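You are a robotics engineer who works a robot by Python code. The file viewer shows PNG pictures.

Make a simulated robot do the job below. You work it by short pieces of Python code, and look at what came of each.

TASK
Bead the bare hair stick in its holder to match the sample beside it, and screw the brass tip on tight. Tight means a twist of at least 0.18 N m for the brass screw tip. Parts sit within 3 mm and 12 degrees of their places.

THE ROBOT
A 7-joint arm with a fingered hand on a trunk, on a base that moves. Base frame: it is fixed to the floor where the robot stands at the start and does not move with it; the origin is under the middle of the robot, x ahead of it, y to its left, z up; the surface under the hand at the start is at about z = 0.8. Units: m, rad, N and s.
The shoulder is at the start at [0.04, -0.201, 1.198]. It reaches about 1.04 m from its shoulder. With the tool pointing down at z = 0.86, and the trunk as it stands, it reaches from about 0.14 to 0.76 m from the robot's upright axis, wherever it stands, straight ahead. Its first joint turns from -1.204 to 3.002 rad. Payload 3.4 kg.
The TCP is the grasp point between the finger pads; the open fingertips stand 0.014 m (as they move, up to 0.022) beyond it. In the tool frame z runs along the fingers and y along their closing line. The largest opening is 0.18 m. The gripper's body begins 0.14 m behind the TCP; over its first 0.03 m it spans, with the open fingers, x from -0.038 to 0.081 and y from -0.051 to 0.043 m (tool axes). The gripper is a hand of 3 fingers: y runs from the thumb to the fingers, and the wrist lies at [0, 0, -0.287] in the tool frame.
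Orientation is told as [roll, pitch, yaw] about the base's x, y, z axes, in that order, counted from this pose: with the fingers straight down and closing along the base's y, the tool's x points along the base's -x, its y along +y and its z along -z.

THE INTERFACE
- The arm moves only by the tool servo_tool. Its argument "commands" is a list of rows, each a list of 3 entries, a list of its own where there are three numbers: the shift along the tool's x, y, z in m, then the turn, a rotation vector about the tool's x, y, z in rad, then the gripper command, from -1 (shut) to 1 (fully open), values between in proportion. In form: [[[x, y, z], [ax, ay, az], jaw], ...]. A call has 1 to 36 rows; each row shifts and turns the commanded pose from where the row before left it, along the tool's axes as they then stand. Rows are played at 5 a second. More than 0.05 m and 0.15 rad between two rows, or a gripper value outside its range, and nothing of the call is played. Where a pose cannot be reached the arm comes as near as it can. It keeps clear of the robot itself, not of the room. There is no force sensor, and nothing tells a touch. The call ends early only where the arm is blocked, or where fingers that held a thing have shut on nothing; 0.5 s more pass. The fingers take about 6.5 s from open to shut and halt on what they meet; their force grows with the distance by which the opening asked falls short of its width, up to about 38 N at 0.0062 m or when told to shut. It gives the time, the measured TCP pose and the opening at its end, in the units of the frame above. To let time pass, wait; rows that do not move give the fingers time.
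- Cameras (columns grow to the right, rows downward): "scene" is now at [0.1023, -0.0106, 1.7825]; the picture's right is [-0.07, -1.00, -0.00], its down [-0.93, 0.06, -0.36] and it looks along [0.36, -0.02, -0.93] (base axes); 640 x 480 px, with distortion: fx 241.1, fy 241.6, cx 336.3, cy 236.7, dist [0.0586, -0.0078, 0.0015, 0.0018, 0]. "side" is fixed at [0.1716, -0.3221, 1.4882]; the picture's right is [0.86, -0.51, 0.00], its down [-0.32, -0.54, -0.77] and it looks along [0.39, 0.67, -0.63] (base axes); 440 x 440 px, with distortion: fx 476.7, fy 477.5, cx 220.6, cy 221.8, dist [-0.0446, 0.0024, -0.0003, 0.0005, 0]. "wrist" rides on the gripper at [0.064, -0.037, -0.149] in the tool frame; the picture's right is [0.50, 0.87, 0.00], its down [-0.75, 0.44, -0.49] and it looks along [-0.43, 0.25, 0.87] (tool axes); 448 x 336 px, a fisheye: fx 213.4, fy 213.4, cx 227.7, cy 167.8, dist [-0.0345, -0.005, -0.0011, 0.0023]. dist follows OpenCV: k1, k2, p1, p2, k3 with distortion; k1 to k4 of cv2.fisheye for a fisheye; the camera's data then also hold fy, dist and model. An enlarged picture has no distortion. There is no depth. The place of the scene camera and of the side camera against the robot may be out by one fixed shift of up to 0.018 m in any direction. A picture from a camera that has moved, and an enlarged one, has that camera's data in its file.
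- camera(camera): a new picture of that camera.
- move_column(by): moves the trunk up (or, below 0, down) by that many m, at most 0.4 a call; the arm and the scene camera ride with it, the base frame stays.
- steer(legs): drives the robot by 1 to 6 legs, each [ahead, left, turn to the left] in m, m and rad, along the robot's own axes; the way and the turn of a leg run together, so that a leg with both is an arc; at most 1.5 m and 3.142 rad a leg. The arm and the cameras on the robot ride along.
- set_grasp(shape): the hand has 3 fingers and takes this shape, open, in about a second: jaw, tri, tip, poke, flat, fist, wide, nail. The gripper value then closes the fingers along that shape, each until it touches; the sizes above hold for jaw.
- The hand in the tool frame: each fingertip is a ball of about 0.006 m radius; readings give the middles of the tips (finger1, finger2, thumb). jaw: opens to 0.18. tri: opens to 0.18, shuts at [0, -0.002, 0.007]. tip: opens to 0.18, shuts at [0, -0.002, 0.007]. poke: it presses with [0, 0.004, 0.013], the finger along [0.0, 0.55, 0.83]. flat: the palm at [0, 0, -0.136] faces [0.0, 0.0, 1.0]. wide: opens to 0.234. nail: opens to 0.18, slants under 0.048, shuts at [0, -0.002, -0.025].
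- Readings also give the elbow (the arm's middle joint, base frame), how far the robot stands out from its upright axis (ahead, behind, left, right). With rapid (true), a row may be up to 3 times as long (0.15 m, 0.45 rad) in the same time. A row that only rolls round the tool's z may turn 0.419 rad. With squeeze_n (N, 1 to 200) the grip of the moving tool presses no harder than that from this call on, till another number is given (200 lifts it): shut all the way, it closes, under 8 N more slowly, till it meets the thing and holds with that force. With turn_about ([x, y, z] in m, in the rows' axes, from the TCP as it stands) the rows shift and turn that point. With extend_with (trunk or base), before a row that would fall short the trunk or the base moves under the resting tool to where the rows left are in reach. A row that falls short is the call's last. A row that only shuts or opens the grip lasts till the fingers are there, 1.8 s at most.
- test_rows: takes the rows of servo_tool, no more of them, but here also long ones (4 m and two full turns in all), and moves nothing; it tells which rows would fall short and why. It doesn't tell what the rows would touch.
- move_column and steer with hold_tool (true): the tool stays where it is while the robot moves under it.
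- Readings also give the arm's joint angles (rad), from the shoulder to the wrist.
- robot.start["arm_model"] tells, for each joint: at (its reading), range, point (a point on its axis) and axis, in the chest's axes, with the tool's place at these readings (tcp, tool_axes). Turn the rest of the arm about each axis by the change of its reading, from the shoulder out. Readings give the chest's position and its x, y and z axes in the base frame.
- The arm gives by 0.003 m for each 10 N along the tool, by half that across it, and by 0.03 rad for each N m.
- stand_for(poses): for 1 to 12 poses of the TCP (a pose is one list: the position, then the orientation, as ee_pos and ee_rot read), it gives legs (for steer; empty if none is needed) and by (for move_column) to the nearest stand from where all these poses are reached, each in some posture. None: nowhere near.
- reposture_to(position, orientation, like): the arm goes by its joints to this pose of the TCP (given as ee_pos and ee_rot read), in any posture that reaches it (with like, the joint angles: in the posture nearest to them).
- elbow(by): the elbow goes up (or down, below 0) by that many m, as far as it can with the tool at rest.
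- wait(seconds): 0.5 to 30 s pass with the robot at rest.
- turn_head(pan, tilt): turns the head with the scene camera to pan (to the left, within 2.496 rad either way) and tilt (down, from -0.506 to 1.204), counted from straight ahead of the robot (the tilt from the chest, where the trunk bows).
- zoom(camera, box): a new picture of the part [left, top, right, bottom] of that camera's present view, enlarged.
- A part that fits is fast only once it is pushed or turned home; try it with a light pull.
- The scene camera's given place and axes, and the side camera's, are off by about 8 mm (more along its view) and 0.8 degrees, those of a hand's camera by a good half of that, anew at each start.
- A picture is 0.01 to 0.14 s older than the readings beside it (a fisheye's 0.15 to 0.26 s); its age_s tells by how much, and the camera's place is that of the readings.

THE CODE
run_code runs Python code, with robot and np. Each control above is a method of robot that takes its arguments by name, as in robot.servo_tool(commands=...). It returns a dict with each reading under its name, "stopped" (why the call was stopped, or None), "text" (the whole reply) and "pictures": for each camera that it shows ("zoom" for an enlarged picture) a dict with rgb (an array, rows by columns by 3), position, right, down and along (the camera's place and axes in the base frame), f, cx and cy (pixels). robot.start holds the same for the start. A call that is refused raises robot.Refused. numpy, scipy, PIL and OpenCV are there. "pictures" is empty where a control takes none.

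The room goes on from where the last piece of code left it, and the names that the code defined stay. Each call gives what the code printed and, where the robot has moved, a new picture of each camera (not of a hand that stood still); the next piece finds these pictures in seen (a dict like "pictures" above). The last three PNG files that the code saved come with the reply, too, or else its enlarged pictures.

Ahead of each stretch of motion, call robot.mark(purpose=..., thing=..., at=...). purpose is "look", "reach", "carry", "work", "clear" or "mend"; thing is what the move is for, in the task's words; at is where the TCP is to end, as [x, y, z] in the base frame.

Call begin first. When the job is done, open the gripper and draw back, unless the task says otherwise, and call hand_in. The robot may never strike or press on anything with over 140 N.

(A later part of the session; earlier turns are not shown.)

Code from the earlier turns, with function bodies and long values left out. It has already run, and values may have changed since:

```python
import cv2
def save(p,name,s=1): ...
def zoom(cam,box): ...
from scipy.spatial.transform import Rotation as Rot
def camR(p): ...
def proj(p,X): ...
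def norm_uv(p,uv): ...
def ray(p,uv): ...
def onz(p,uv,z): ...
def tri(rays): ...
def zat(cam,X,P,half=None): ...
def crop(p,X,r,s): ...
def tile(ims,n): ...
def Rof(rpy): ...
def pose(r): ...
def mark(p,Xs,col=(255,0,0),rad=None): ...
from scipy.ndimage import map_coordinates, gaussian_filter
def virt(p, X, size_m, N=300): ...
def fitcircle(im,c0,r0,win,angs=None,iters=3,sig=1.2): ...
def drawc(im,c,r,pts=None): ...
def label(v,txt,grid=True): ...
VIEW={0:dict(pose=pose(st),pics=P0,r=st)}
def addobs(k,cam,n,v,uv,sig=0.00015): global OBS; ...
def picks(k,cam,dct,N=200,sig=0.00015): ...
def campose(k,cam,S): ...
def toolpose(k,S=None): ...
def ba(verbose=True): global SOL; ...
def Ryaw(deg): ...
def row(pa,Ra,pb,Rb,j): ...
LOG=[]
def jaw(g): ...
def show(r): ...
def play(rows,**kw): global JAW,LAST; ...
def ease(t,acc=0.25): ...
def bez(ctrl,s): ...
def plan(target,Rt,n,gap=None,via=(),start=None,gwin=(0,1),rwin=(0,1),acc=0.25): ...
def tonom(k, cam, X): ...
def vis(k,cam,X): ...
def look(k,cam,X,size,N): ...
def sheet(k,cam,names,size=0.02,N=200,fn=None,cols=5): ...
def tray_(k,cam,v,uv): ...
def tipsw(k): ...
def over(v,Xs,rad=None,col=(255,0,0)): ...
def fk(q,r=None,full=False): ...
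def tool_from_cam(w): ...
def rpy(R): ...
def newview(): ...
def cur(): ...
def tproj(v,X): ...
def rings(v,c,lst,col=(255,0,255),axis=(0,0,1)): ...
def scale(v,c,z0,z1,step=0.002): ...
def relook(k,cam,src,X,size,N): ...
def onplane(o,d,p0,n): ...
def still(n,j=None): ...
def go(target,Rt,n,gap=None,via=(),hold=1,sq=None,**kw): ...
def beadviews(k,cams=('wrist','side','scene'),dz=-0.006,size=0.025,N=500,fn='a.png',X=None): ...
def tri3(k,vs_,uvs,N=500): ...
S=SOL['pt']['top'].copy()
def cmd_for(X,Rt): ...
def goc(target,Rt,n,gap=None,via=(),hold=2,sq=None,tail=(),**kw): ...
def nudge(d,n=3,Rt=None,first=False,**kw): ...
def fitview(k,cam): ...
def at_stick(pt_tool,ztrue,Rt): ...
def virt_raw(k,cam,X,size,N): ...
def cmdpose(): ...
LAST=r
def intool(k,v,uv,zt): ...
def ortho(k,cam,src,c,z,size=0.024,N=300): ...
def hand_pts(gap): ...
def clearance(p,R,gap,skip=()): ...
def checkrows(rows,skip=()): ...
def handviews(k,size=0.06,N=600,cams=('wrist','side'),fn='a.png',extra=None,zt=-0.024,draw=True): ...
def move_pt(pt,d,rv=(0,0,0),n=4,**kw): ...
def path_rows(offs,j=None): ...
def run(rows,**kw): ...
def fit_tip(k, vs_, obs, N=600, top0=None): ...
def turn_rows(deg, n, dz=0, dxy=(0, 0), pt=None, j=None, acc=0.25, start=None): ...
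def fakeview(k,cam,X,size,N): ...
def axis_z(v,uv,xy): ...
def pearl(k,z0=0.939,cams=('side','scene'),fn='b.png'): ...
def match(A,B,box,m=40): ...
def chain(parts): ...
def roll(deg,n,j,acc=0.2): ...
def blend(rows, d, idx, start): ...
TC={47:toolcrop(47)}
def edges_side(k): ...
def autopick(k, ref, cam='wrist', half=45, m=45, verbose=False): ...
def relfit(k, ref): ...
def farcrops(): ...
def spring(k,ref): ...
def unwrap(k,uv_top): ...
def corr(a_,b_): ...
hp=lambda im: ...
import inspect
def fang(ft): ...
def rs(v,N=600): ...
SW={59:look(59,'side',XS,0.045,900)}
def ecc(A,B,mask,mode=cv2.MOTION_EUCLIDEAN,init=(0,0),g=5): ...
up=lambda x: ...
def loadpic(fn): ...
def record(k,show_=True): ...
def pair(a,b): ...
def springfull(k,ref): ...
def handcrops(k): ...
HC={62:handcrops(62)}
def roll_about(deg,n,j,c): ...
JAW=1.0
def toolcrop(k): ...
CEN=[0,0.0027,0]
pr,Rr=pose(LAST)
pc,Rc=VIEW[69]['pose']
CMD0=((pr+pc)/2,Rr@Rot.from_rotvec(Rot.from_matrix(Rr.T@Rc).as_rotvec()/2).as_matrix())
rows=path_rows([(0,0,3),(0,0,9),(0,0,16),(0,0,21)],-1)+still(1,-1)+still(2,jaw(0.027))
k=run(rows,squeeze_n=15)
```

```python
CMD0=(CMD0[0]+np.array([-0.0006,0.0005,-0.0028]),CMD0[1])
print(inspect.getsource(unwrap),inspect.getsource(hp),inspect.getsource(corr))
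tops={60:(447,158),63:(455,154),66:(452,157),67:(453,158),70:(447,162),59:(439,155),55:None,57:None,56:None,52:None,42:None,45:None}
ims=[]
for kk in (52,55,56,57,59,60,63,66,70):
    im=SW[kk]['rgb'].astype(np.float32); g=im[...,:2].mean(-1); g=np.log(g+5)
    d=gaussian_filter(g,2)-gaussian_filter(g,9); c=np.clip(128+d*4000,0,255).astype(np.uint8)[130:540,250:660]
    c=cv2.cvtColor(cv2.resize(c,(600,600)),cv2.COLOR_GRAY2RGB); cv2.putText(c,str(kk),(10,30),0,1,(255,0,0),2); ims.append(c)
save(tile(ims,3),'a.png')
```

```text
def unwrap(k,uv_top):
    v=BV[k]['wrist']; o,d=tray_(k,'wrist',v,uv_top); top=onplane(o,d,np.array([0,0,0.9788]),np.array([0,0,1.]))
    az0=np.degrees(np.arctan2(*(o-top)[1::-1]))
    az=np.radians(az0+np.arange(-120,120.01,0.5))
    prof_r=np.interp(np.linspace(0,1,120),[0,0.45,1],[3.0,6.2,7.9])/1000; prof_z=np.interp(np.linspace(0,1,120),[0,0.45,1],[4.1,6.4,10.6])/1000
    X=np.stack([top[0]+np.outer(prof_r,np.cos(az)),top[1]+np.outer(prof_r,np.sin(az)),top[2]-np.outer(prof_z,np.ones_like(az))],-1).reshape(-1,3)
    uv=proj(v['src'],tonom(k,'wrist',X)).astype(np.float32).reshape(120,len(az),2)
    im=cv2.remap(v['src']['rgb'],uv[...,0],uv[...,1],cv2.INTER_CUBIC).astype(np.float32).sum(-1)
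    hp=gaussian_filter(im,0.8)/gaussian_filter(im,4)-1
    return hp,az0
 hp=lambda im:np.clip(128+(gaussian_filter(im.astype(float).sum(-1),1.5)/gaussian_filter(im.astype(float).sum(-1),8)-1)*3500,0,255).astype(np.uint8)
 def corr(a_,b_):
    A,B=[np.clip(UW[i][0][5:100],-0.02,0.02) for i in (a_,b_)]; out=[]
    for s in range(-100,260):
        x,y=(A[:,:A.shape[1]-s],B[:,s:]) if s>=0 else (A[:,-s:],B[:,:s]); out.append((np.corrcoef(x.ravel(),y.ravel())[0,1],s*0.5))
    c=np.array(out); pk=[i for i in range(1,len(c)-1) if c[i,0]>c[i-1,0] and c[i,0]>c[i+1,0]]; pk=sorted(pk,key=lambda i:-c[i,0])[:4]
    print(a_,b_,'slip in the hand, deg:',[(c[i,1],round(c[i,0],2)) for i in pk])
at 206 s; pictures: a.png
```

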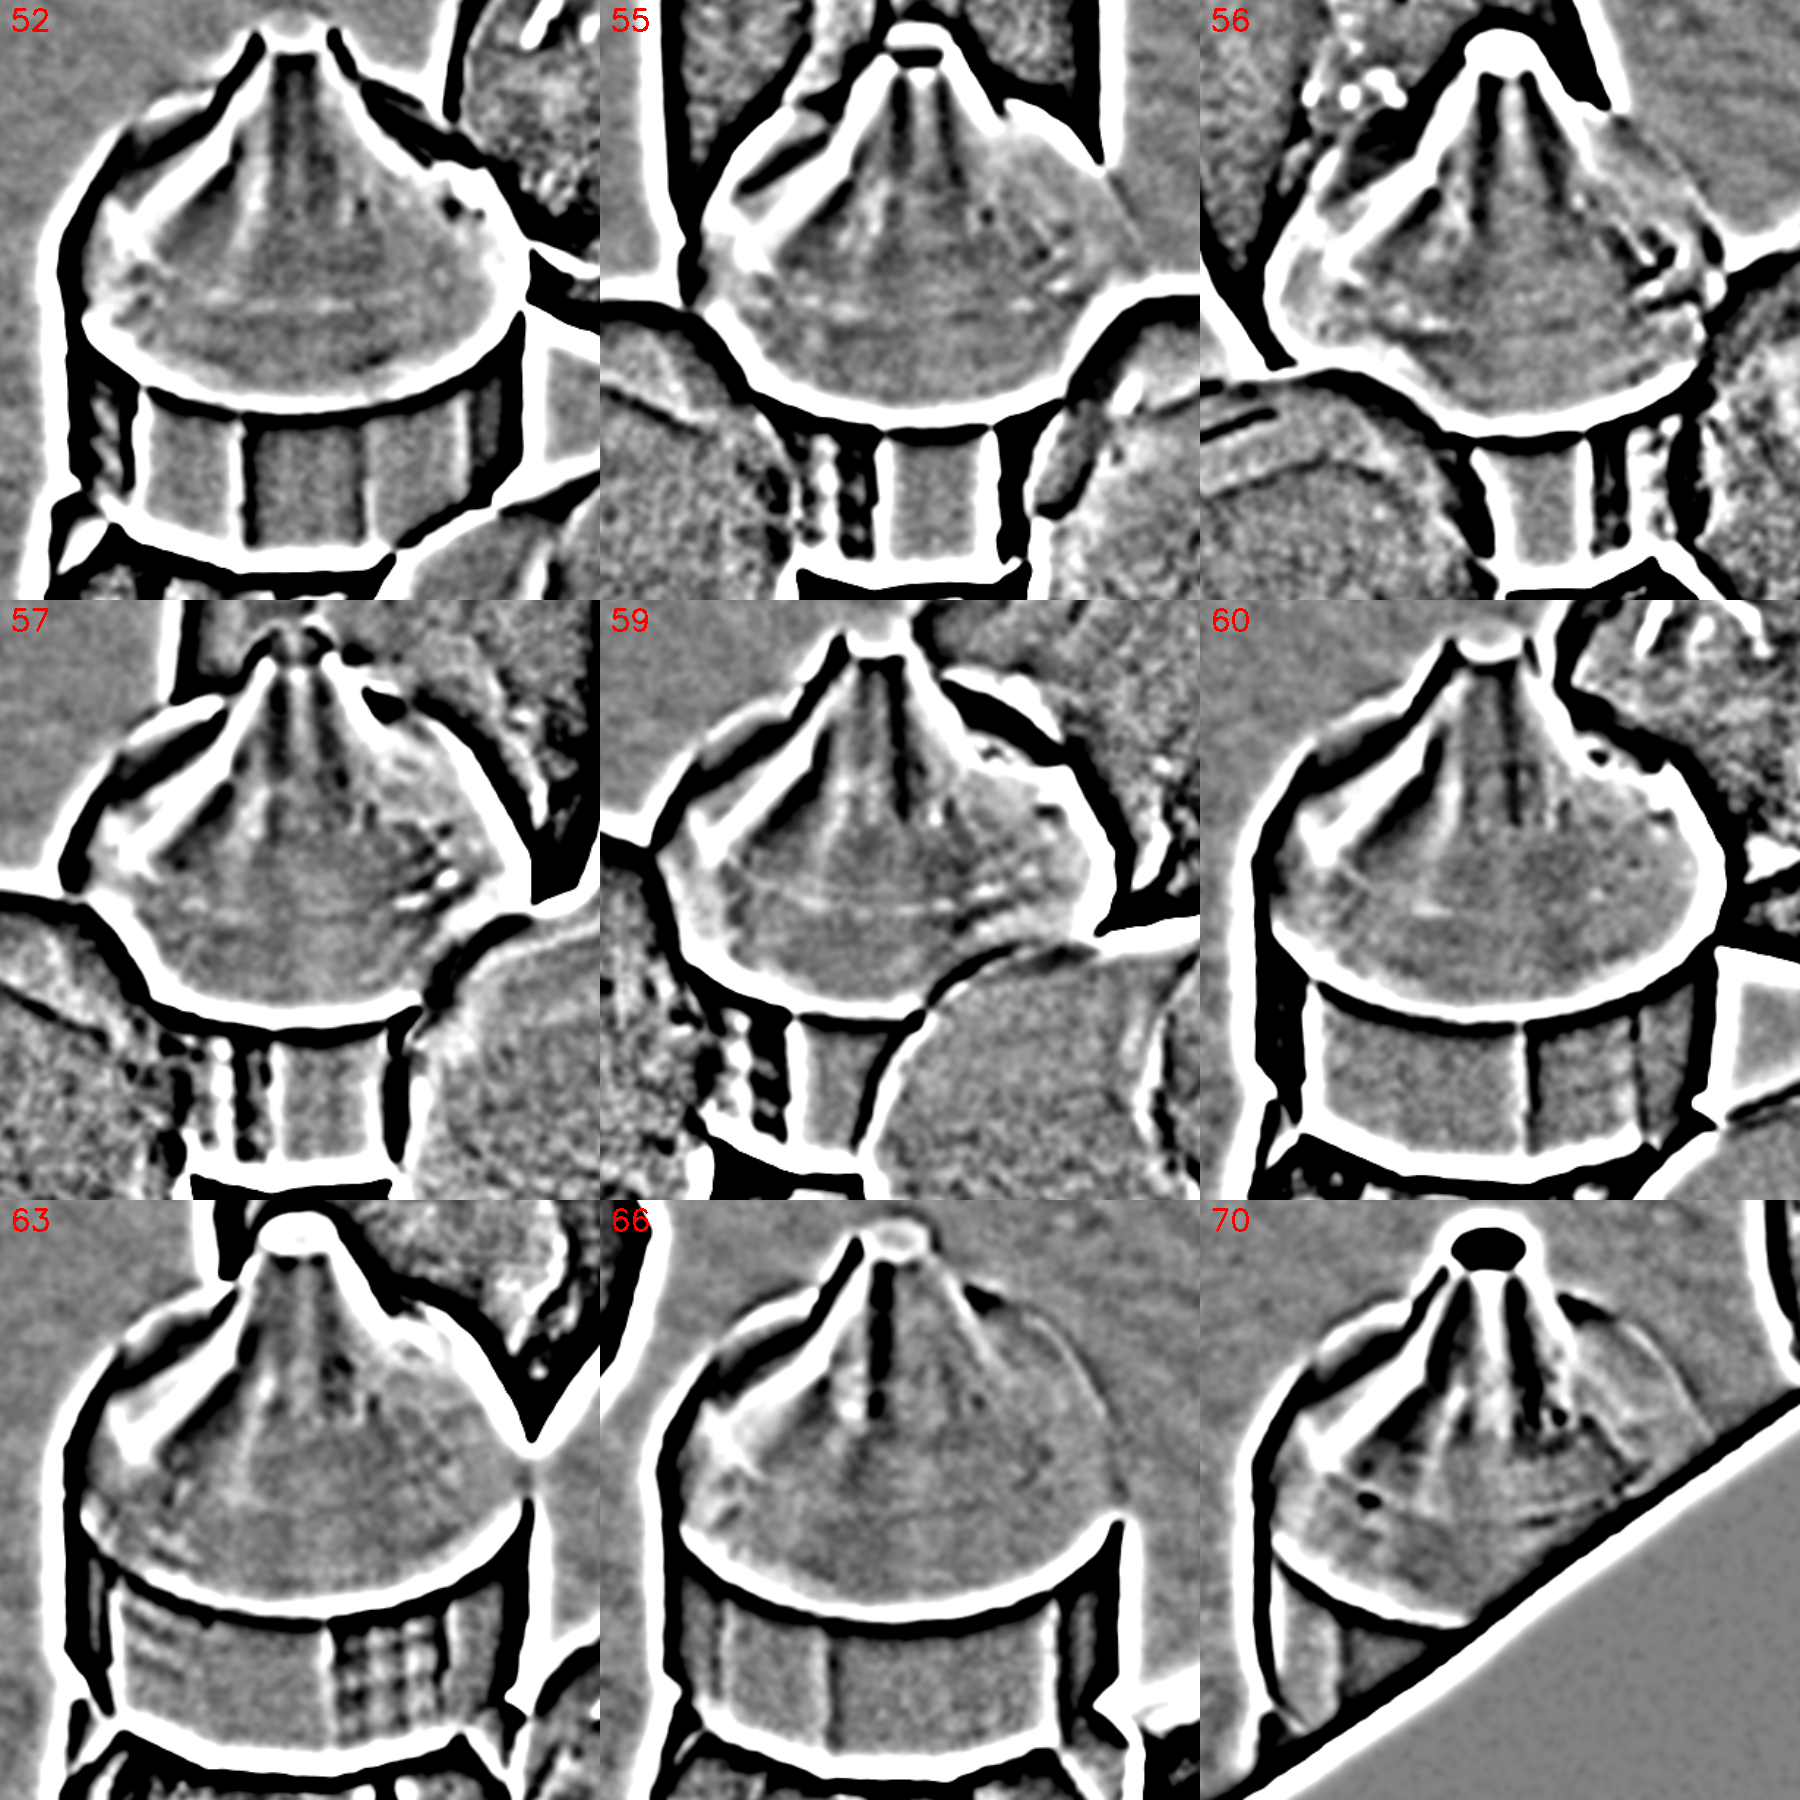

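```python
p0,R0c=cmdpose()
Rt=R0c@Rot.from_rotvec([0,0,-np.radians(36)]).as_matrix()
rows,_=plan(np.array([0.5561,0.2147,0.9720]),Rt,7,start=cmdpose(),acc=0.25)
print([round(float(np.linalg.norm(x[1])),3) for x in rows],rpy(Rt))
robot.mark(purpose="reach",thing="brass screw tip",at=[0.5561,0.2147,0.972])
k=run(rows+still(2)); record(k); pair(67,k)
```

```text
[0.034, 0.1, 0.12, 0.12, 0.12, 0.1, 0.034] [ 0.0077  0.0042 -1.0905]
t 207.7 stopped None pos [0.556, 0.2147, 0.9732] rot [0.008, 0.0, -1.088] gap 0.0267
  tips [[0.0166, 0.0099, 0.0068], [-0.0177, 0.0107, 0.0073], [0.0005, -0.0203, 0.007]] q [1.742, -0.141, -1.539, 0.942, -1.506, 1.635, -2.539] elbow [0.4147, -0.1139, 1.2341] chest [0.0249, -0.0012, 1.197]
view 71 tool [0.5559 0.2152 0.9721] [ 0.008   0.0042 -1.0876]
cmd [0.5561 0.2147 0.972 ] [ 0.0077  0.0042 -1.0905]
(array([ 0.8112, -1.1538,  1.4109]), array([19.328 , 20.6828, 20.3062]))
at 208 s; pictures: scene, wrist, side, a.png
```

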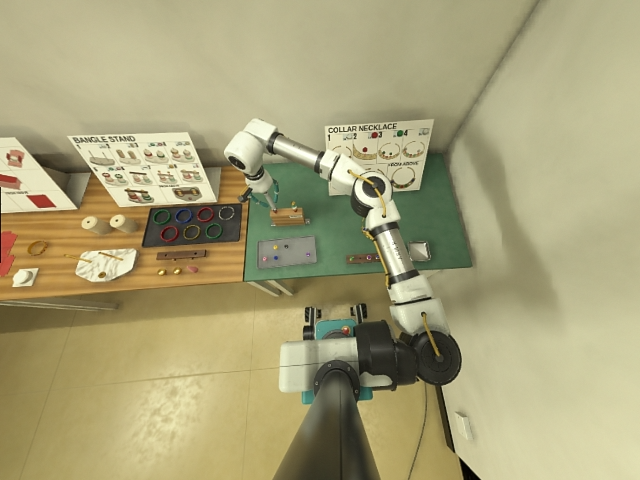

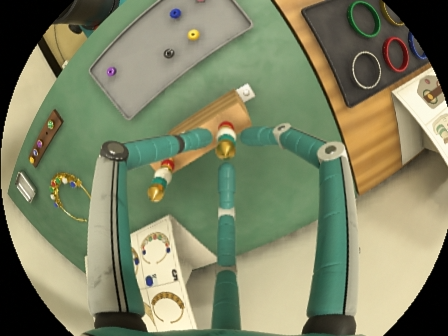

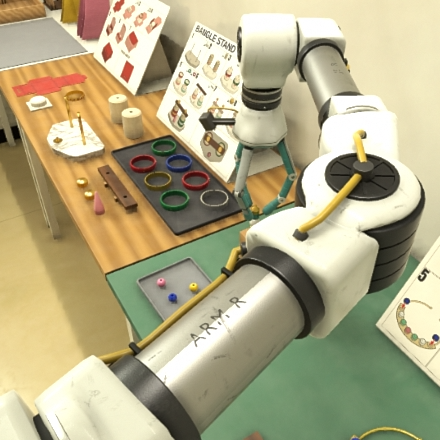

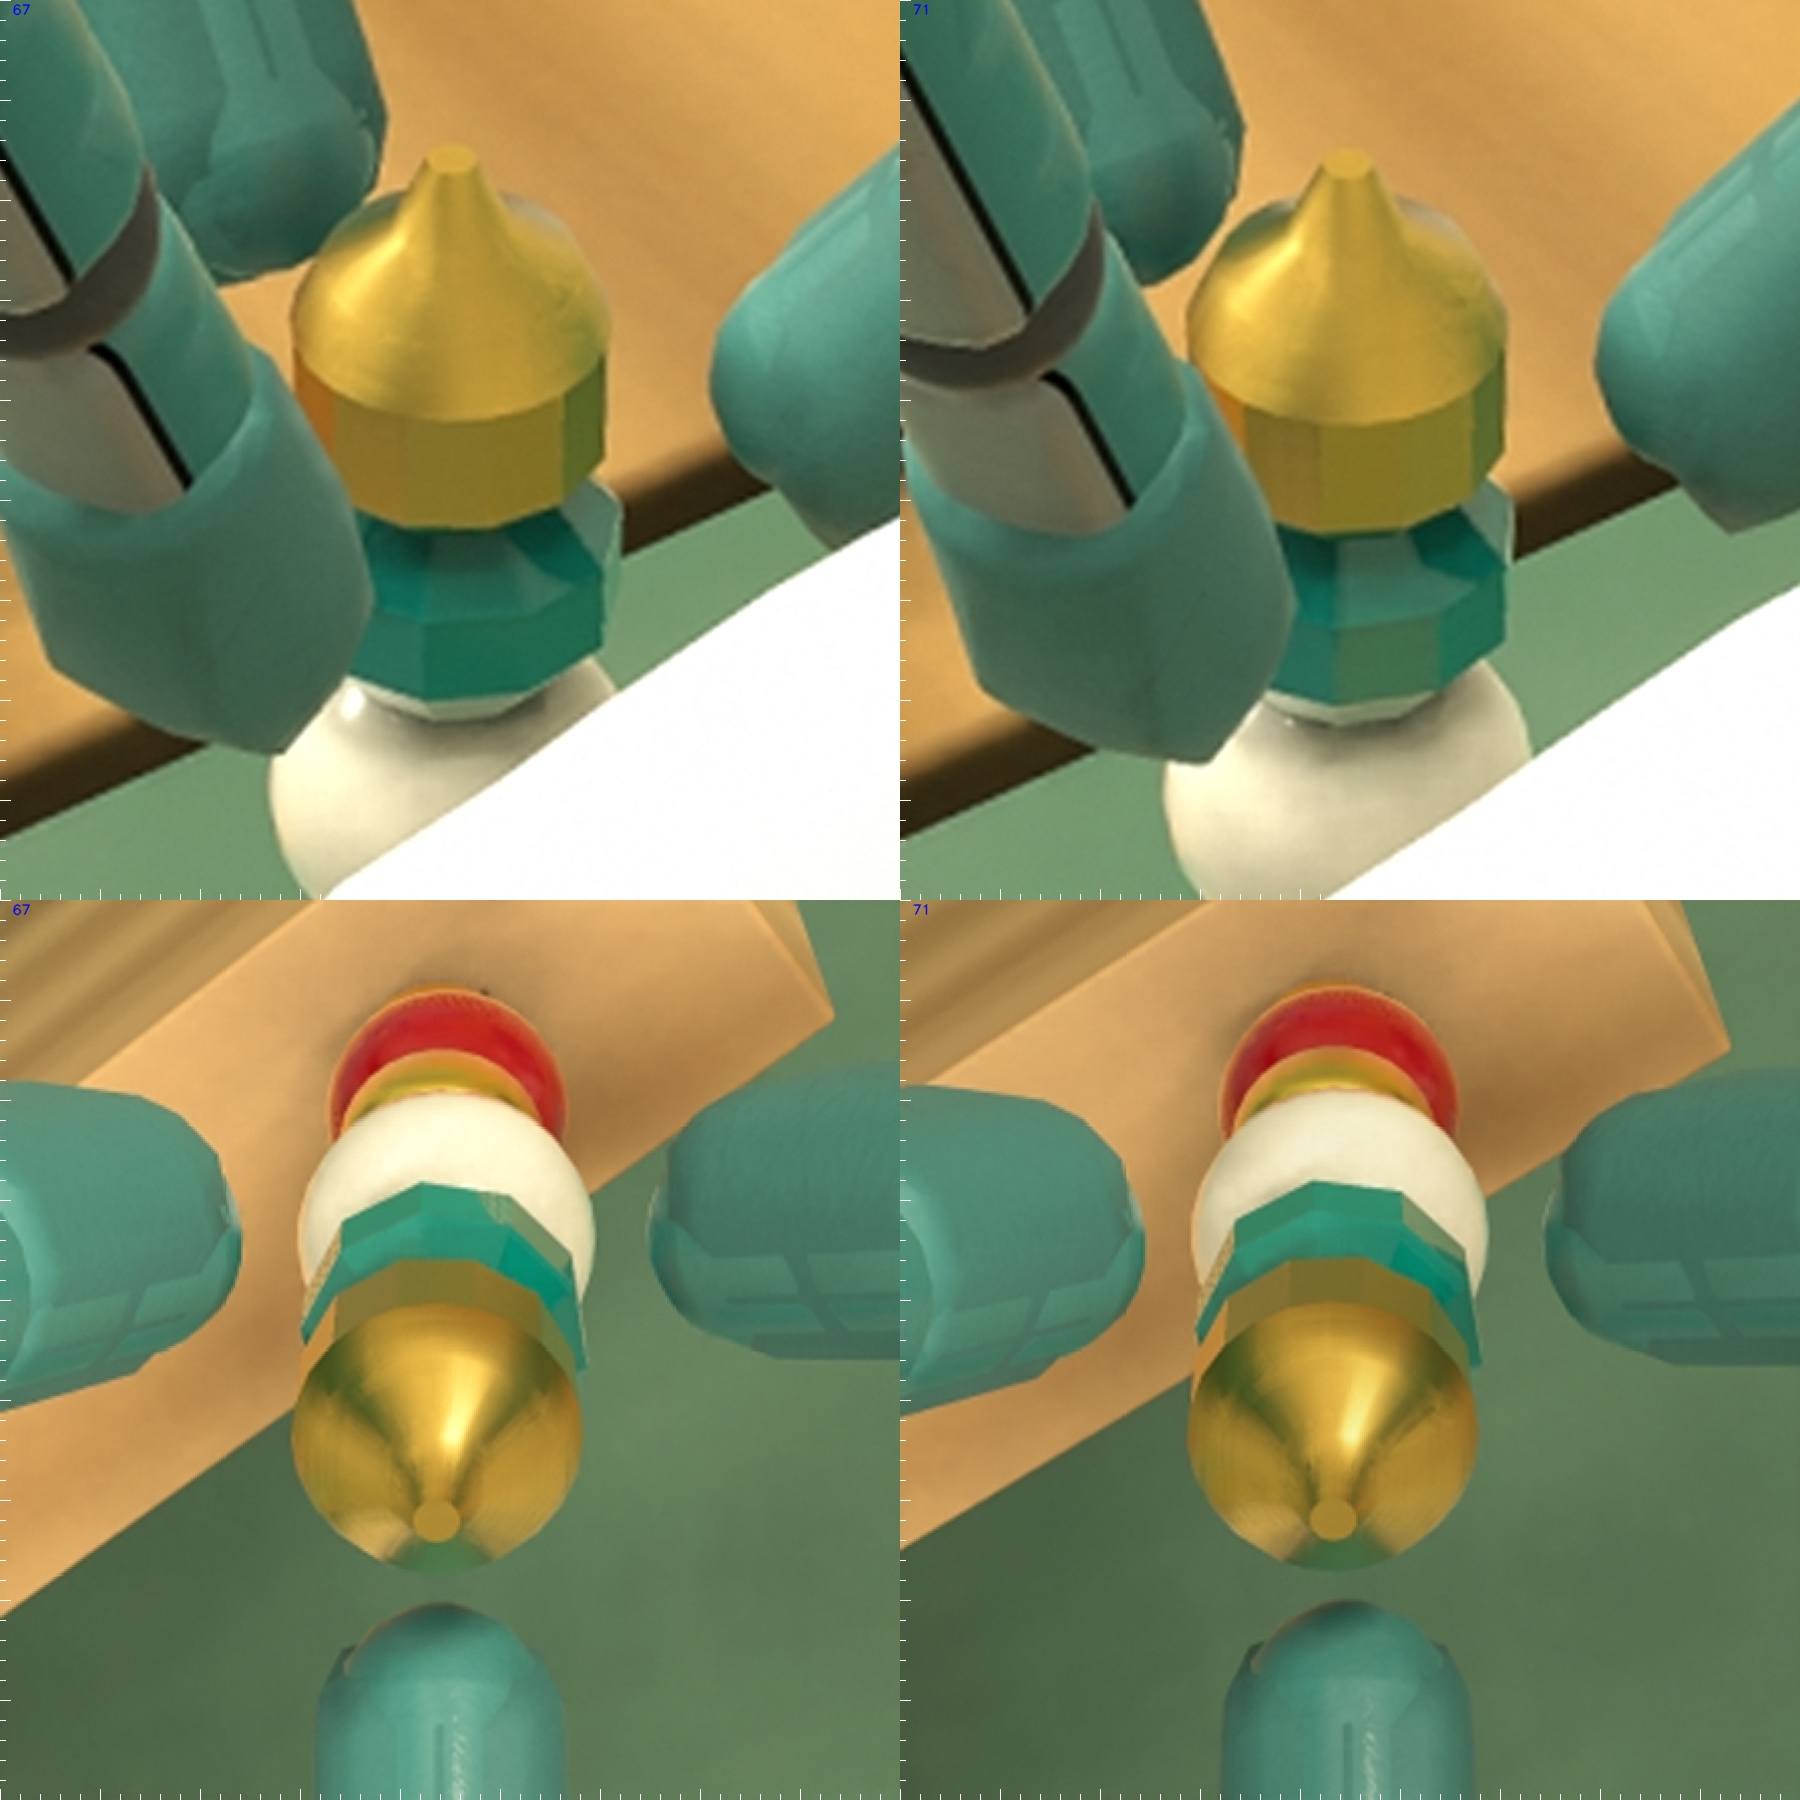

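```python
CEN=[0,0.001,0]
rows=[[[-0.0005,-0.0009,0.0005],[0,0,0],JAW]]+still(2,-1)+[[[0,-0.0003,0.0004],[0,0,0],-1]]+roll_about(22,4,-1,CEN)+still(4,-1)
print([round(float(np.linalg.norm(x[1])),3) for x in rows])
robot.mark(purpose="work",thing="brass screw tip",at=[0.555,0.214,0.971])
k=run(rows,squeeze_n=15); record(k); pair(k-1,k); HC[k]=handcrops(k)
```

```text
[0.0, 0.0, 0.0, 0.0, 0.072, 0.12, 0.12, 0.072, 0.0, 0.0, 0.0, 0.0]
t 210.9 stopped None pos [0.5557, 0.2137, 0.9719] rot [0.007, 0.008, -1.47] gap 0.013
  tips [[0.0107, 0.0037, 0.0065], [-0.009, 0.0082, 0.0072], [0.0003, -0.0098, 0.0056]] q [1.742, -0.136, -1.545, 0.949, -1.503, 1.628, -2.154] elbow [0.4154, -0.1184, 1.2358] chest [0.0246, -0.0014, 1.197]
view 72 tool [0.5538 0.2136 0.9712] [ 0.006   0.0095 -1.4687]
cmd [0.5552 0.2141 0.9711] [ 0.0056  0.0068 -1.4744]
(array([-10.9249, -12.337 ,   1.7534]), array([11.3217, 12.1754,  9.8046]))
at 211 s; pictures: scene, wrist, side, a.png
```

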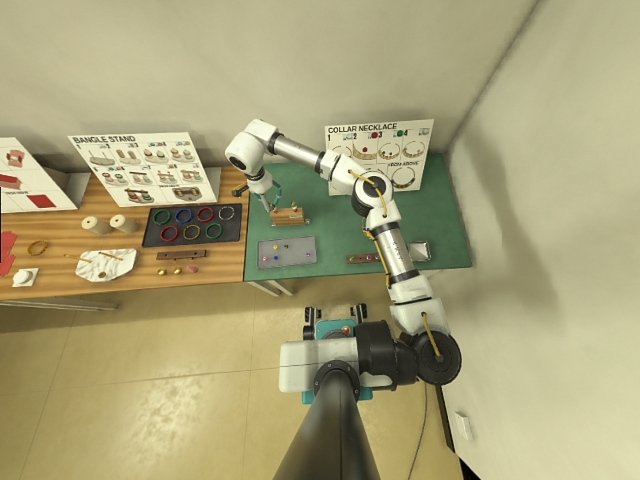

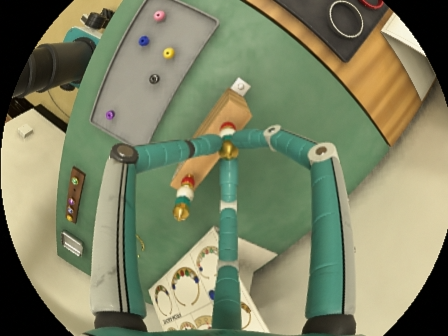

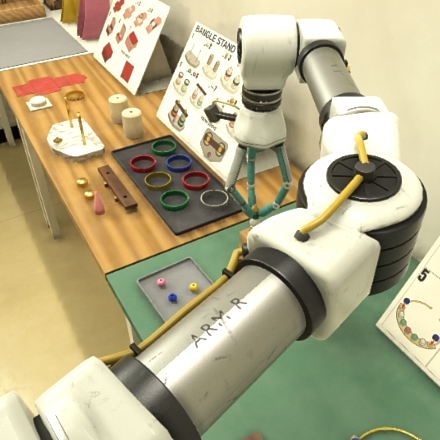

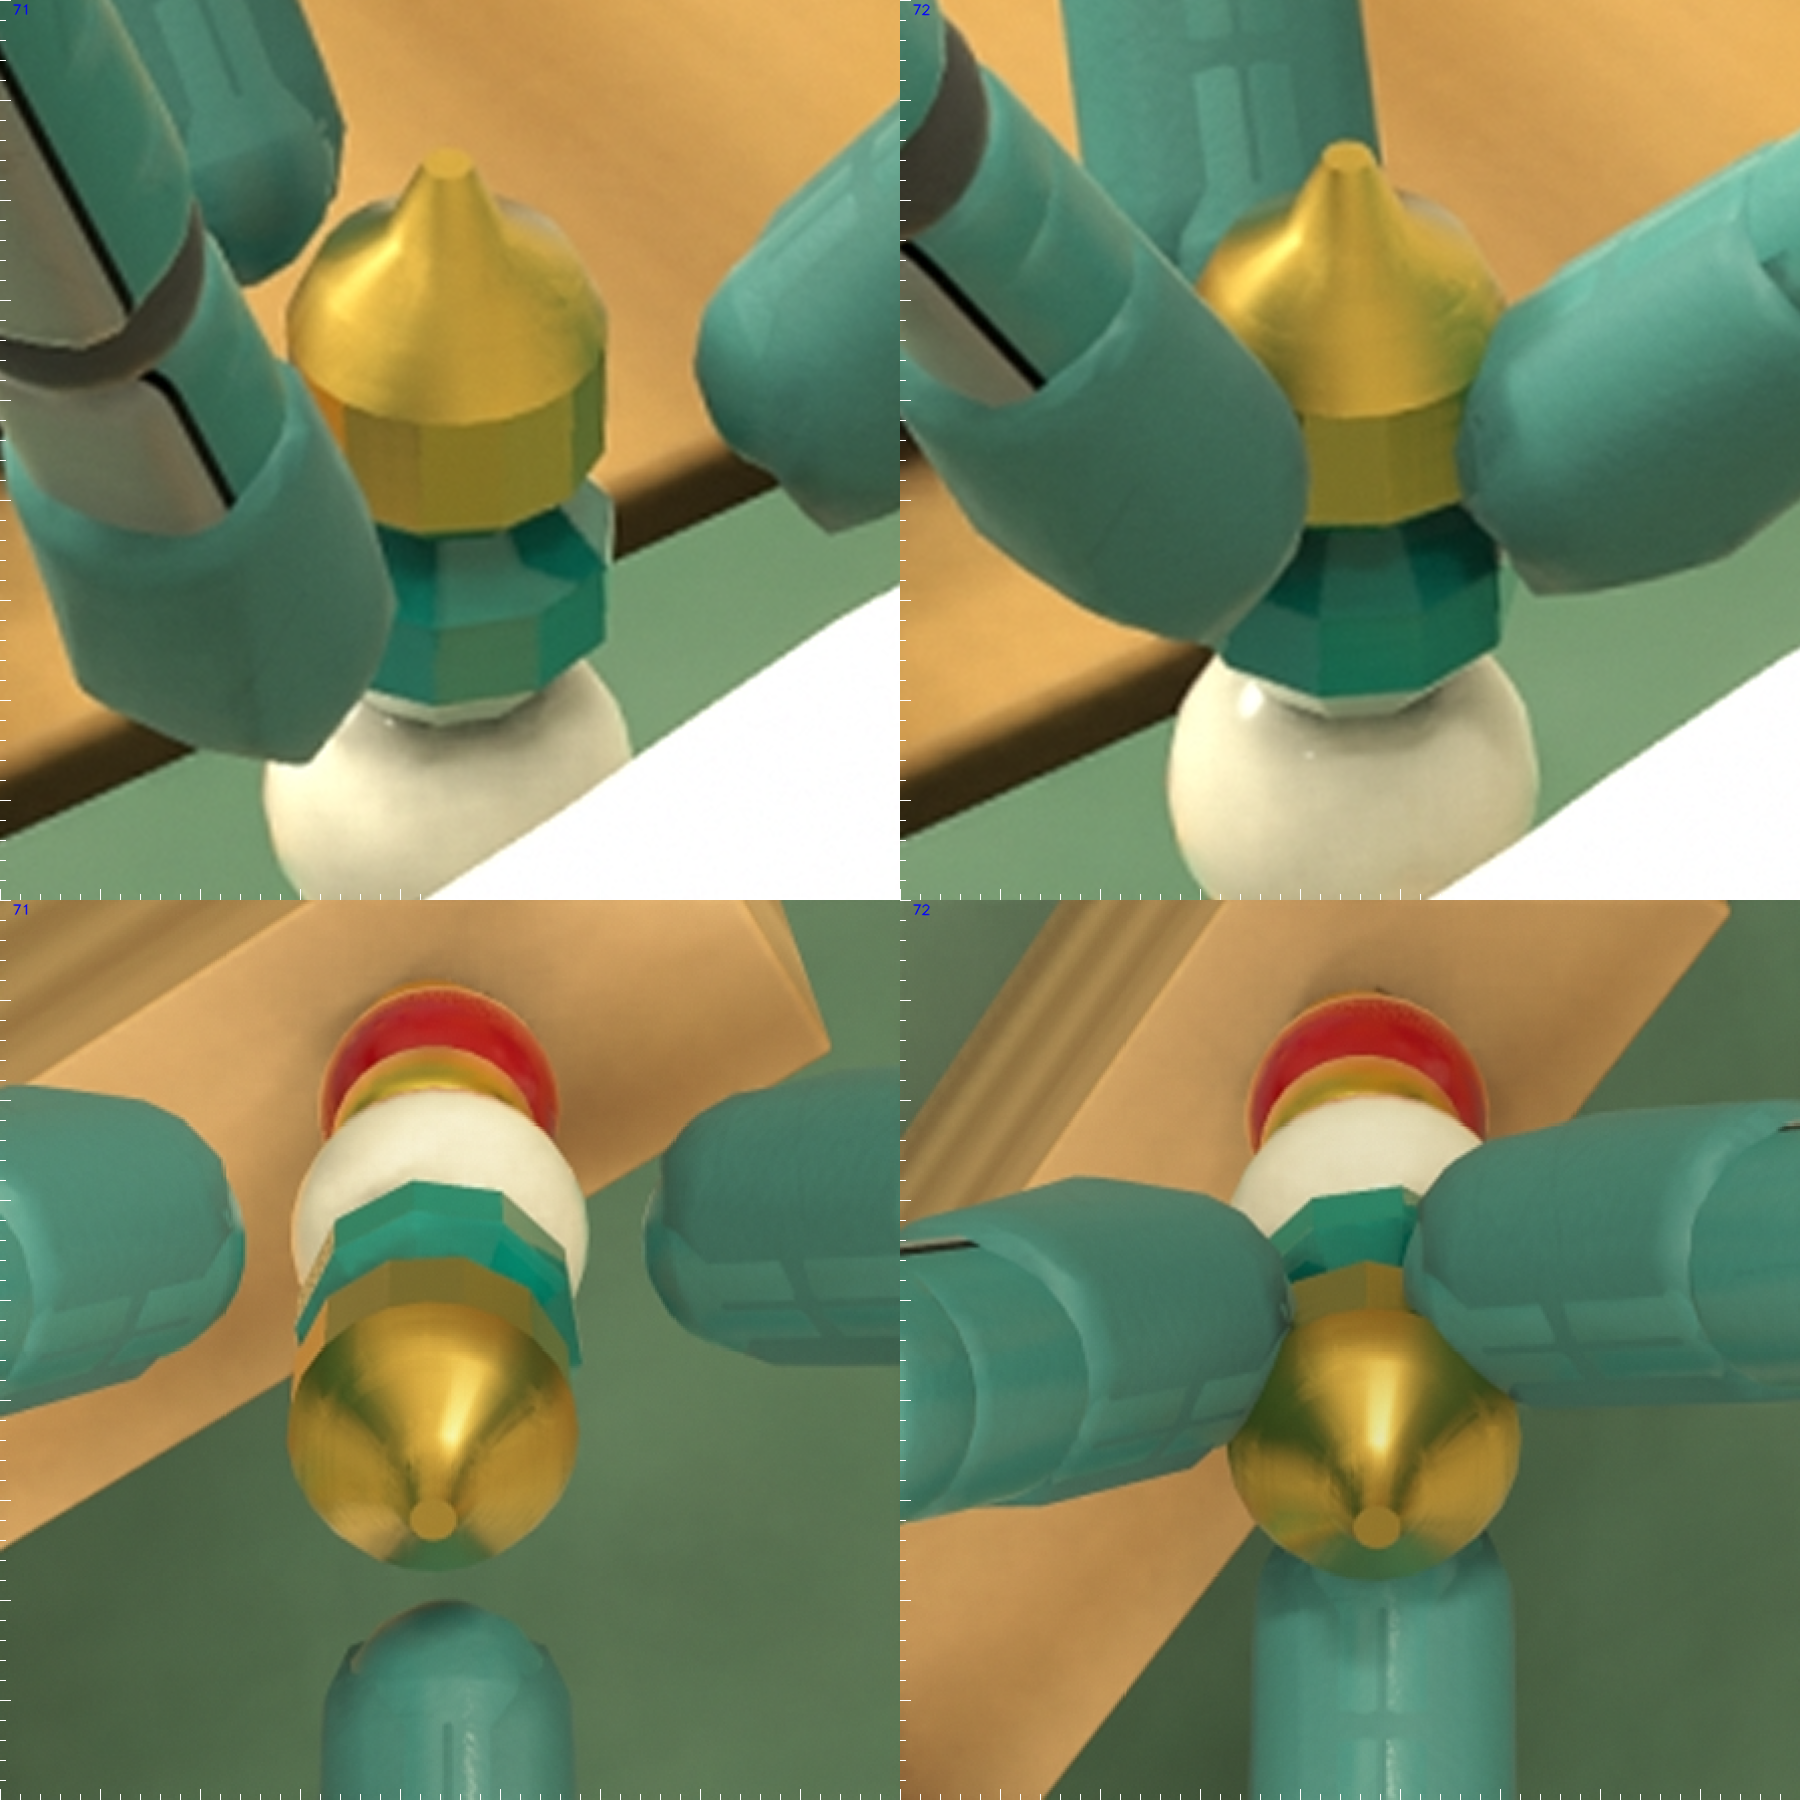

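```python
r=robot.wait(seconds=1.0); LAST=r; show(r); k=newview(); VIEW[k]['cmd']=cmdpose(); record(k); HC[k]=handcrops(k)
spring(k,k-1); springfull(k,k-1); pair(k-1,k)
def fingers(a,b):
    A,B=rs(TC[a],900),rs(TC[b],900)
    for nm,box in (('thumb',(150,300,330,560)),('f1',(600,250,800,480)),('f2',(380,740,590,850)),('spire',(440,595,515,665))):
        try: print(nm,match(A,B,box,m=45).round(1),end=' ')
        except Exception as e: print(nm,'?',end=' ')
    print()
fingers(k-1,k)
print('side top',match(SW[k-1]['rgb'],SW[k]['rgb'],(400,130,500,230),m=20),'teal',match(SW[k-1]['rgb'],SW[k]['rgb'],(380,600,480,720),m=20))
```

```text
t 211.9 stopped None pos [0.5548, 0.211, 0.971] rot [0.005, 0.006, -1.468] gap 0.0101
  tips [[-0.0116, 0.0065, -0.0008], [-0.0042, -0.0078, 0.0039], [-0.0003, -0.0068, 0.0051]] q [1.74, -0.134, -1.545, 0.955, -1.501, 1.63, -2.154] elbow [0.4151, -0.1173, 1.2314] chest [0.0253, -0.0015, 1.1966]
view 73 tool [0.553  0.2121 0.9698] [ 0.0029  0.0079 -1.4697]
(array([ 120.7361, -268.3008,   -2.5261]), array([13.297 ,  8.8589,  6.8066]))
73 vs 72 n 64 shift mm [ 0.4704 -0.0685 -0.0728] turn mrad [-0.5403 -0.4895  1.4749] median res 0.1978773321173466 sd yaw 0.06320819772833569
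73 vs 72 n 101 shift mm [ 0.5006 -0.0575 -0.1134] turn mrad [-0.5936 -0.2002  1.233 ] median res 0.37 sd yaw 0.08
thumb [-9.  -3.9] f1 [21.1 26. ] f2 [-23.2  -0.5] spire [-10.4  -2.1] 
Traceback (most recent call last):
  File "code132", line 10, in <module>
    print('side top',match(SW[k-1]['rgb'],SW[k]['rgb'],(400,130,500,230),m=20),'teal',match(SW[k-1]['rgb'],SW[k]['rgb'],(380,600,480,720),m=20))
                                                                                      ~~~~~^^^^^^^^^^^^^^^^^^^^^^^^^^^^^^^^^^^^^^^^^^^^^^^^^^^^
  File "code85", line 9, in match
    return np.array([ix-m+sub(*r[iy,ix-1:ix+2]),iy-m+sub(*r[iy-1:iy+2,ix])])
                                                     ~~~^^^^^^^^^^^^^^^^^^
TypeError: match.<locals>.<lambda>() missing 3 required positional arguments: 'l', 'c', and 'r_'
at 212 s; pictures: scene, wrist, side, a.png
```

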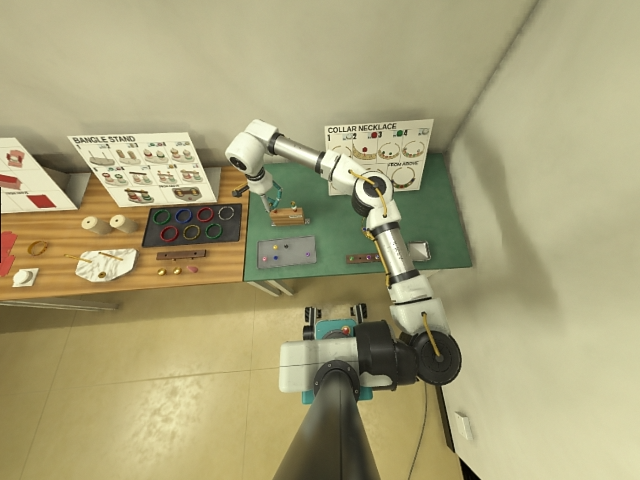

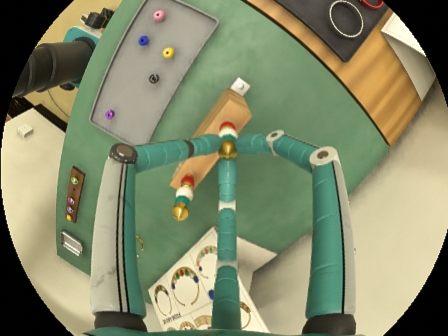

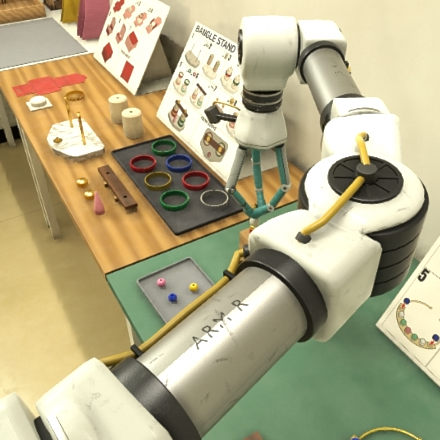

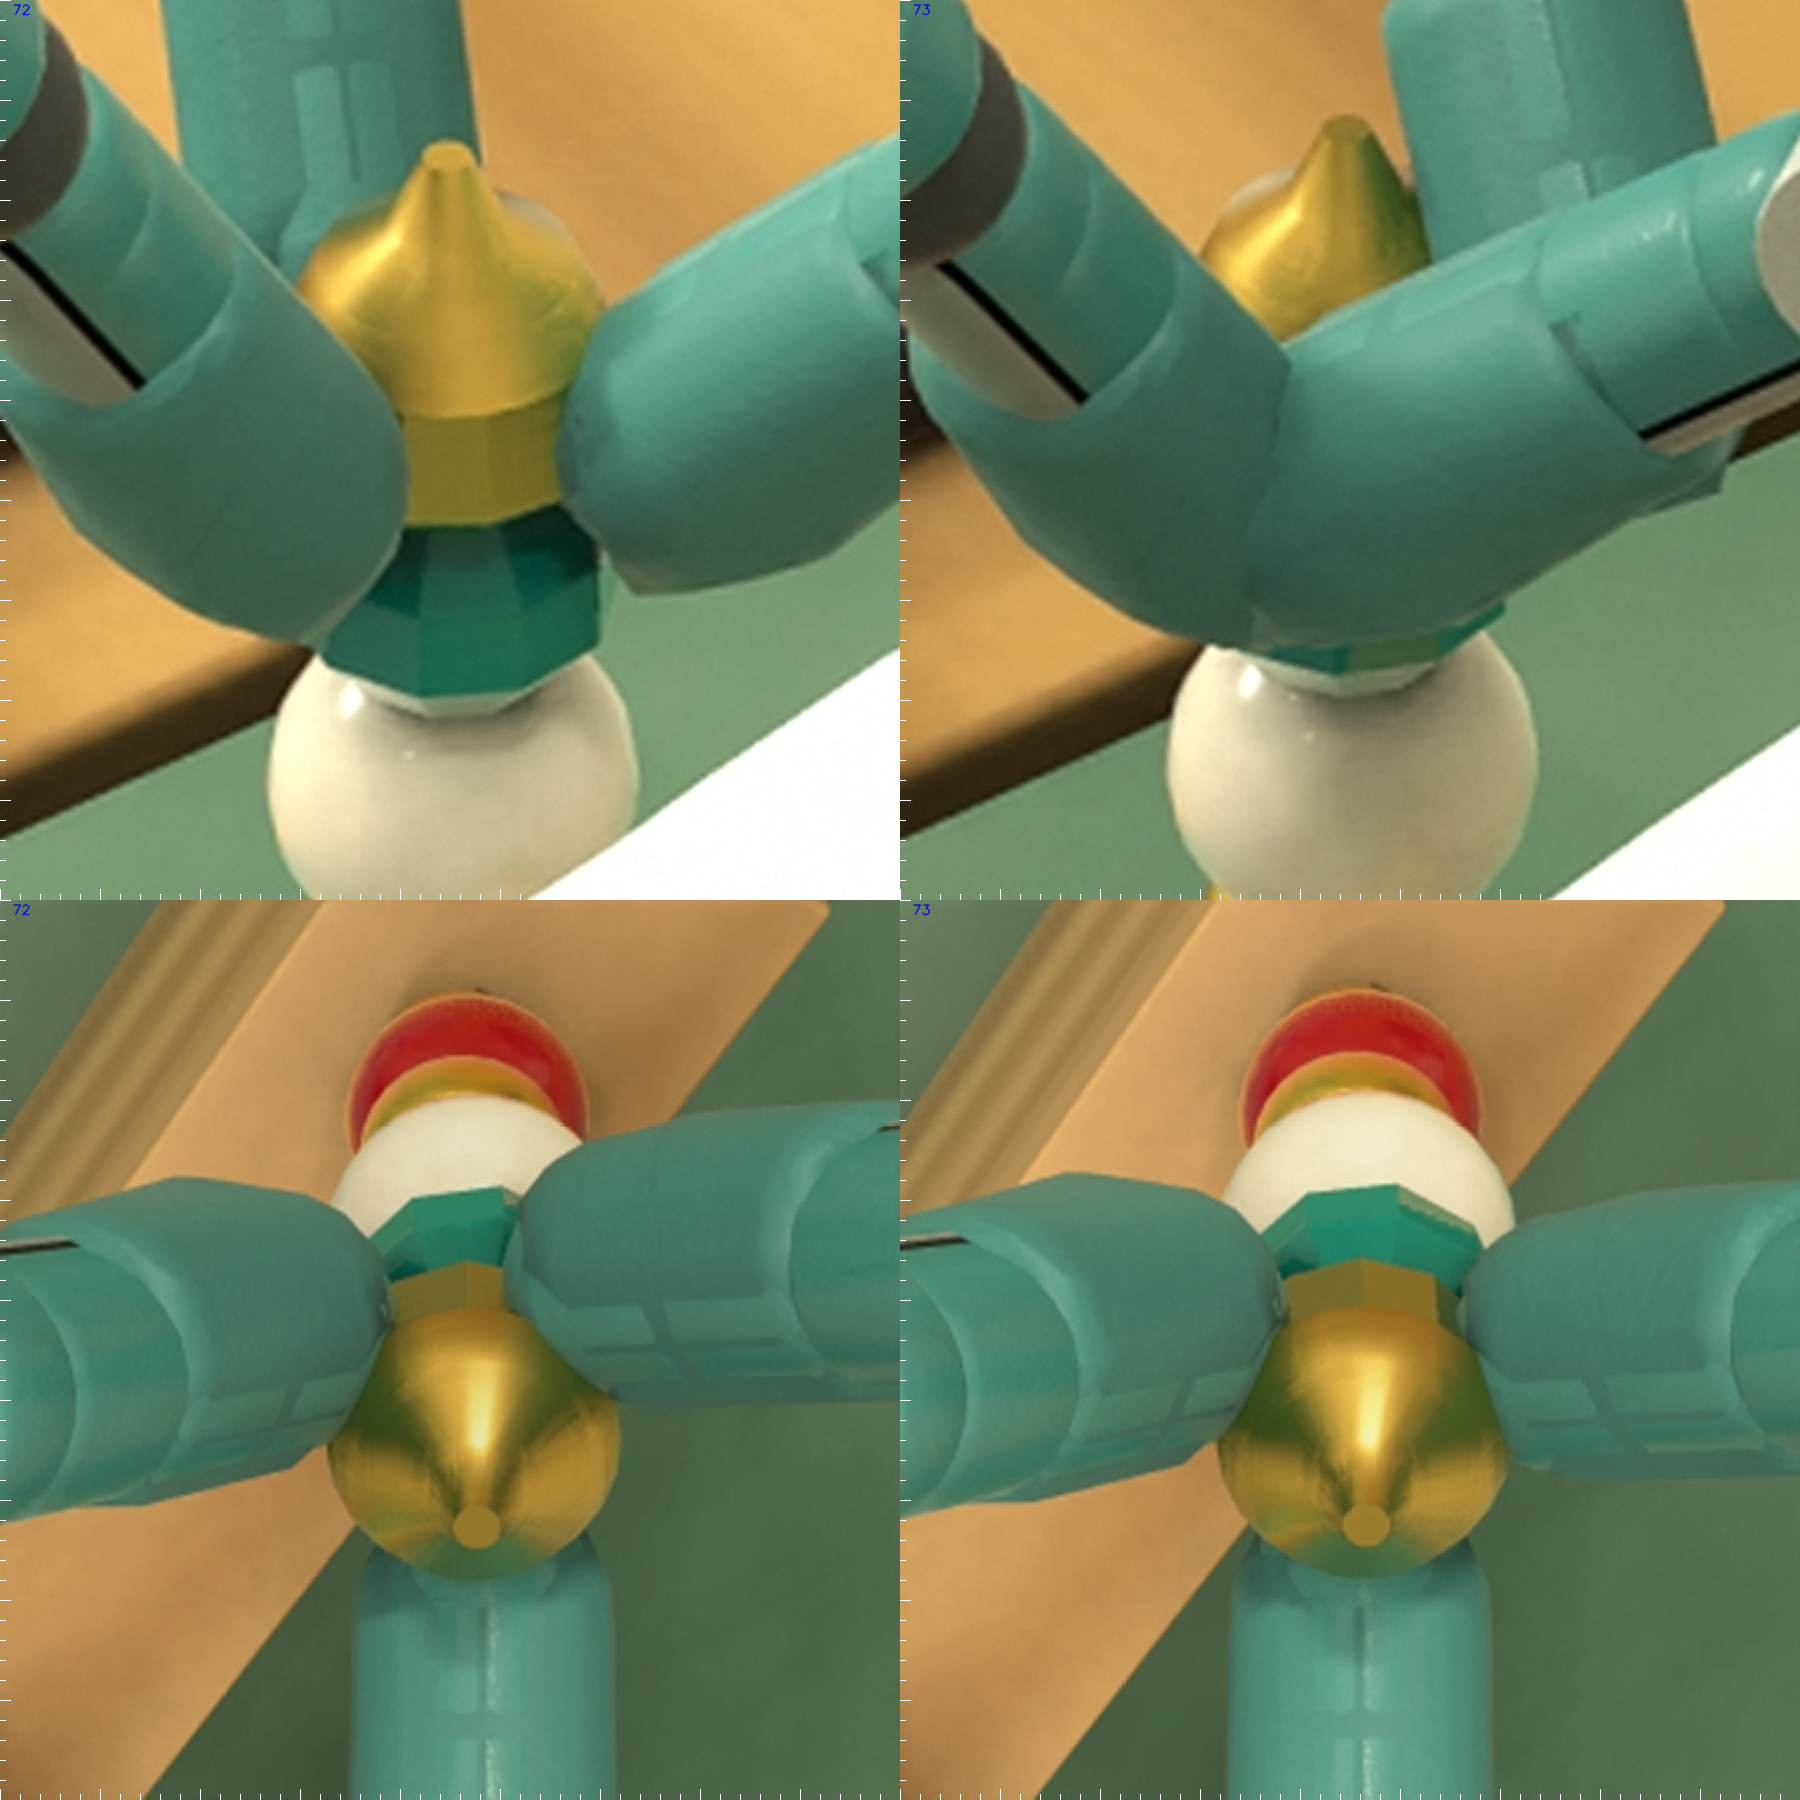

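```python
robot.mark(purpose="mend",thing="brass screw tip",at=[0.555,0.214,0.971])
k=run(still(3,jaw(0.027))); record(k); HC[k]=handcrops(k)
for ref in (72,73): spring(k,ref); springfull(k,ref)
pair(72,k)
```

```text
t 213.3 stopped None pos [0.5562, 0.2147, 0.9712] rot [0.008, 0.006, -1.472] gap 0.0265
  tips [[0.0177, 0.0099, 0.008], [-0.0171, 0.01, 0.0068], [0.0003, -0.0205, 0.0071]] q [1.74, -0.136, -1.545, 0.949, -1.503, 1.628, -2.152] elbow [0.4176, -0.1184, 1.2362] chest [0.0254, -0.0014, 1.1973]
view 74 tool [0.5545 0.2148 0.9705] [ 0.0054  0.0096 -1.4687]
cmd [0.5552 0.2141 0.9711] [ 0.0056  0.0068 -1.4744]
(array([-0.7808, -0.3189,  0.8384]), array([20.2805, 19.8093, 20.5022]))
74 vs 72 n 59 shift mm [ 0.1609 -0.0071 -0.3083] turn mrad [-0.031   0.8191 -0.9177] median res 0.2681975969050926 sd yaw 0.07651475143697768
74 vs 72 n 102 shift mm [ 0.391   0.039  -0.2746] turn mrad [-0.1567  1.1655 -1.1197] median res 0.44 sd yaw 0.09
74 vs 73 n 57 shift mm [-0.2537  0.0601 -0.2726] turn mrad [ 0.3935  1.4224 -2.4417] median res 0.1992403076858662 sd yaw 0.07912364956520442
74 vs 73 n 95 shift mm [-0.1679  0.0646 -0.2216] turn mrad [ 0.5298  1.3159 -2.4442] median res 0.43 sd yaw 0.09
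at 213 s; pictures: scene, wrist, side, a.png
```

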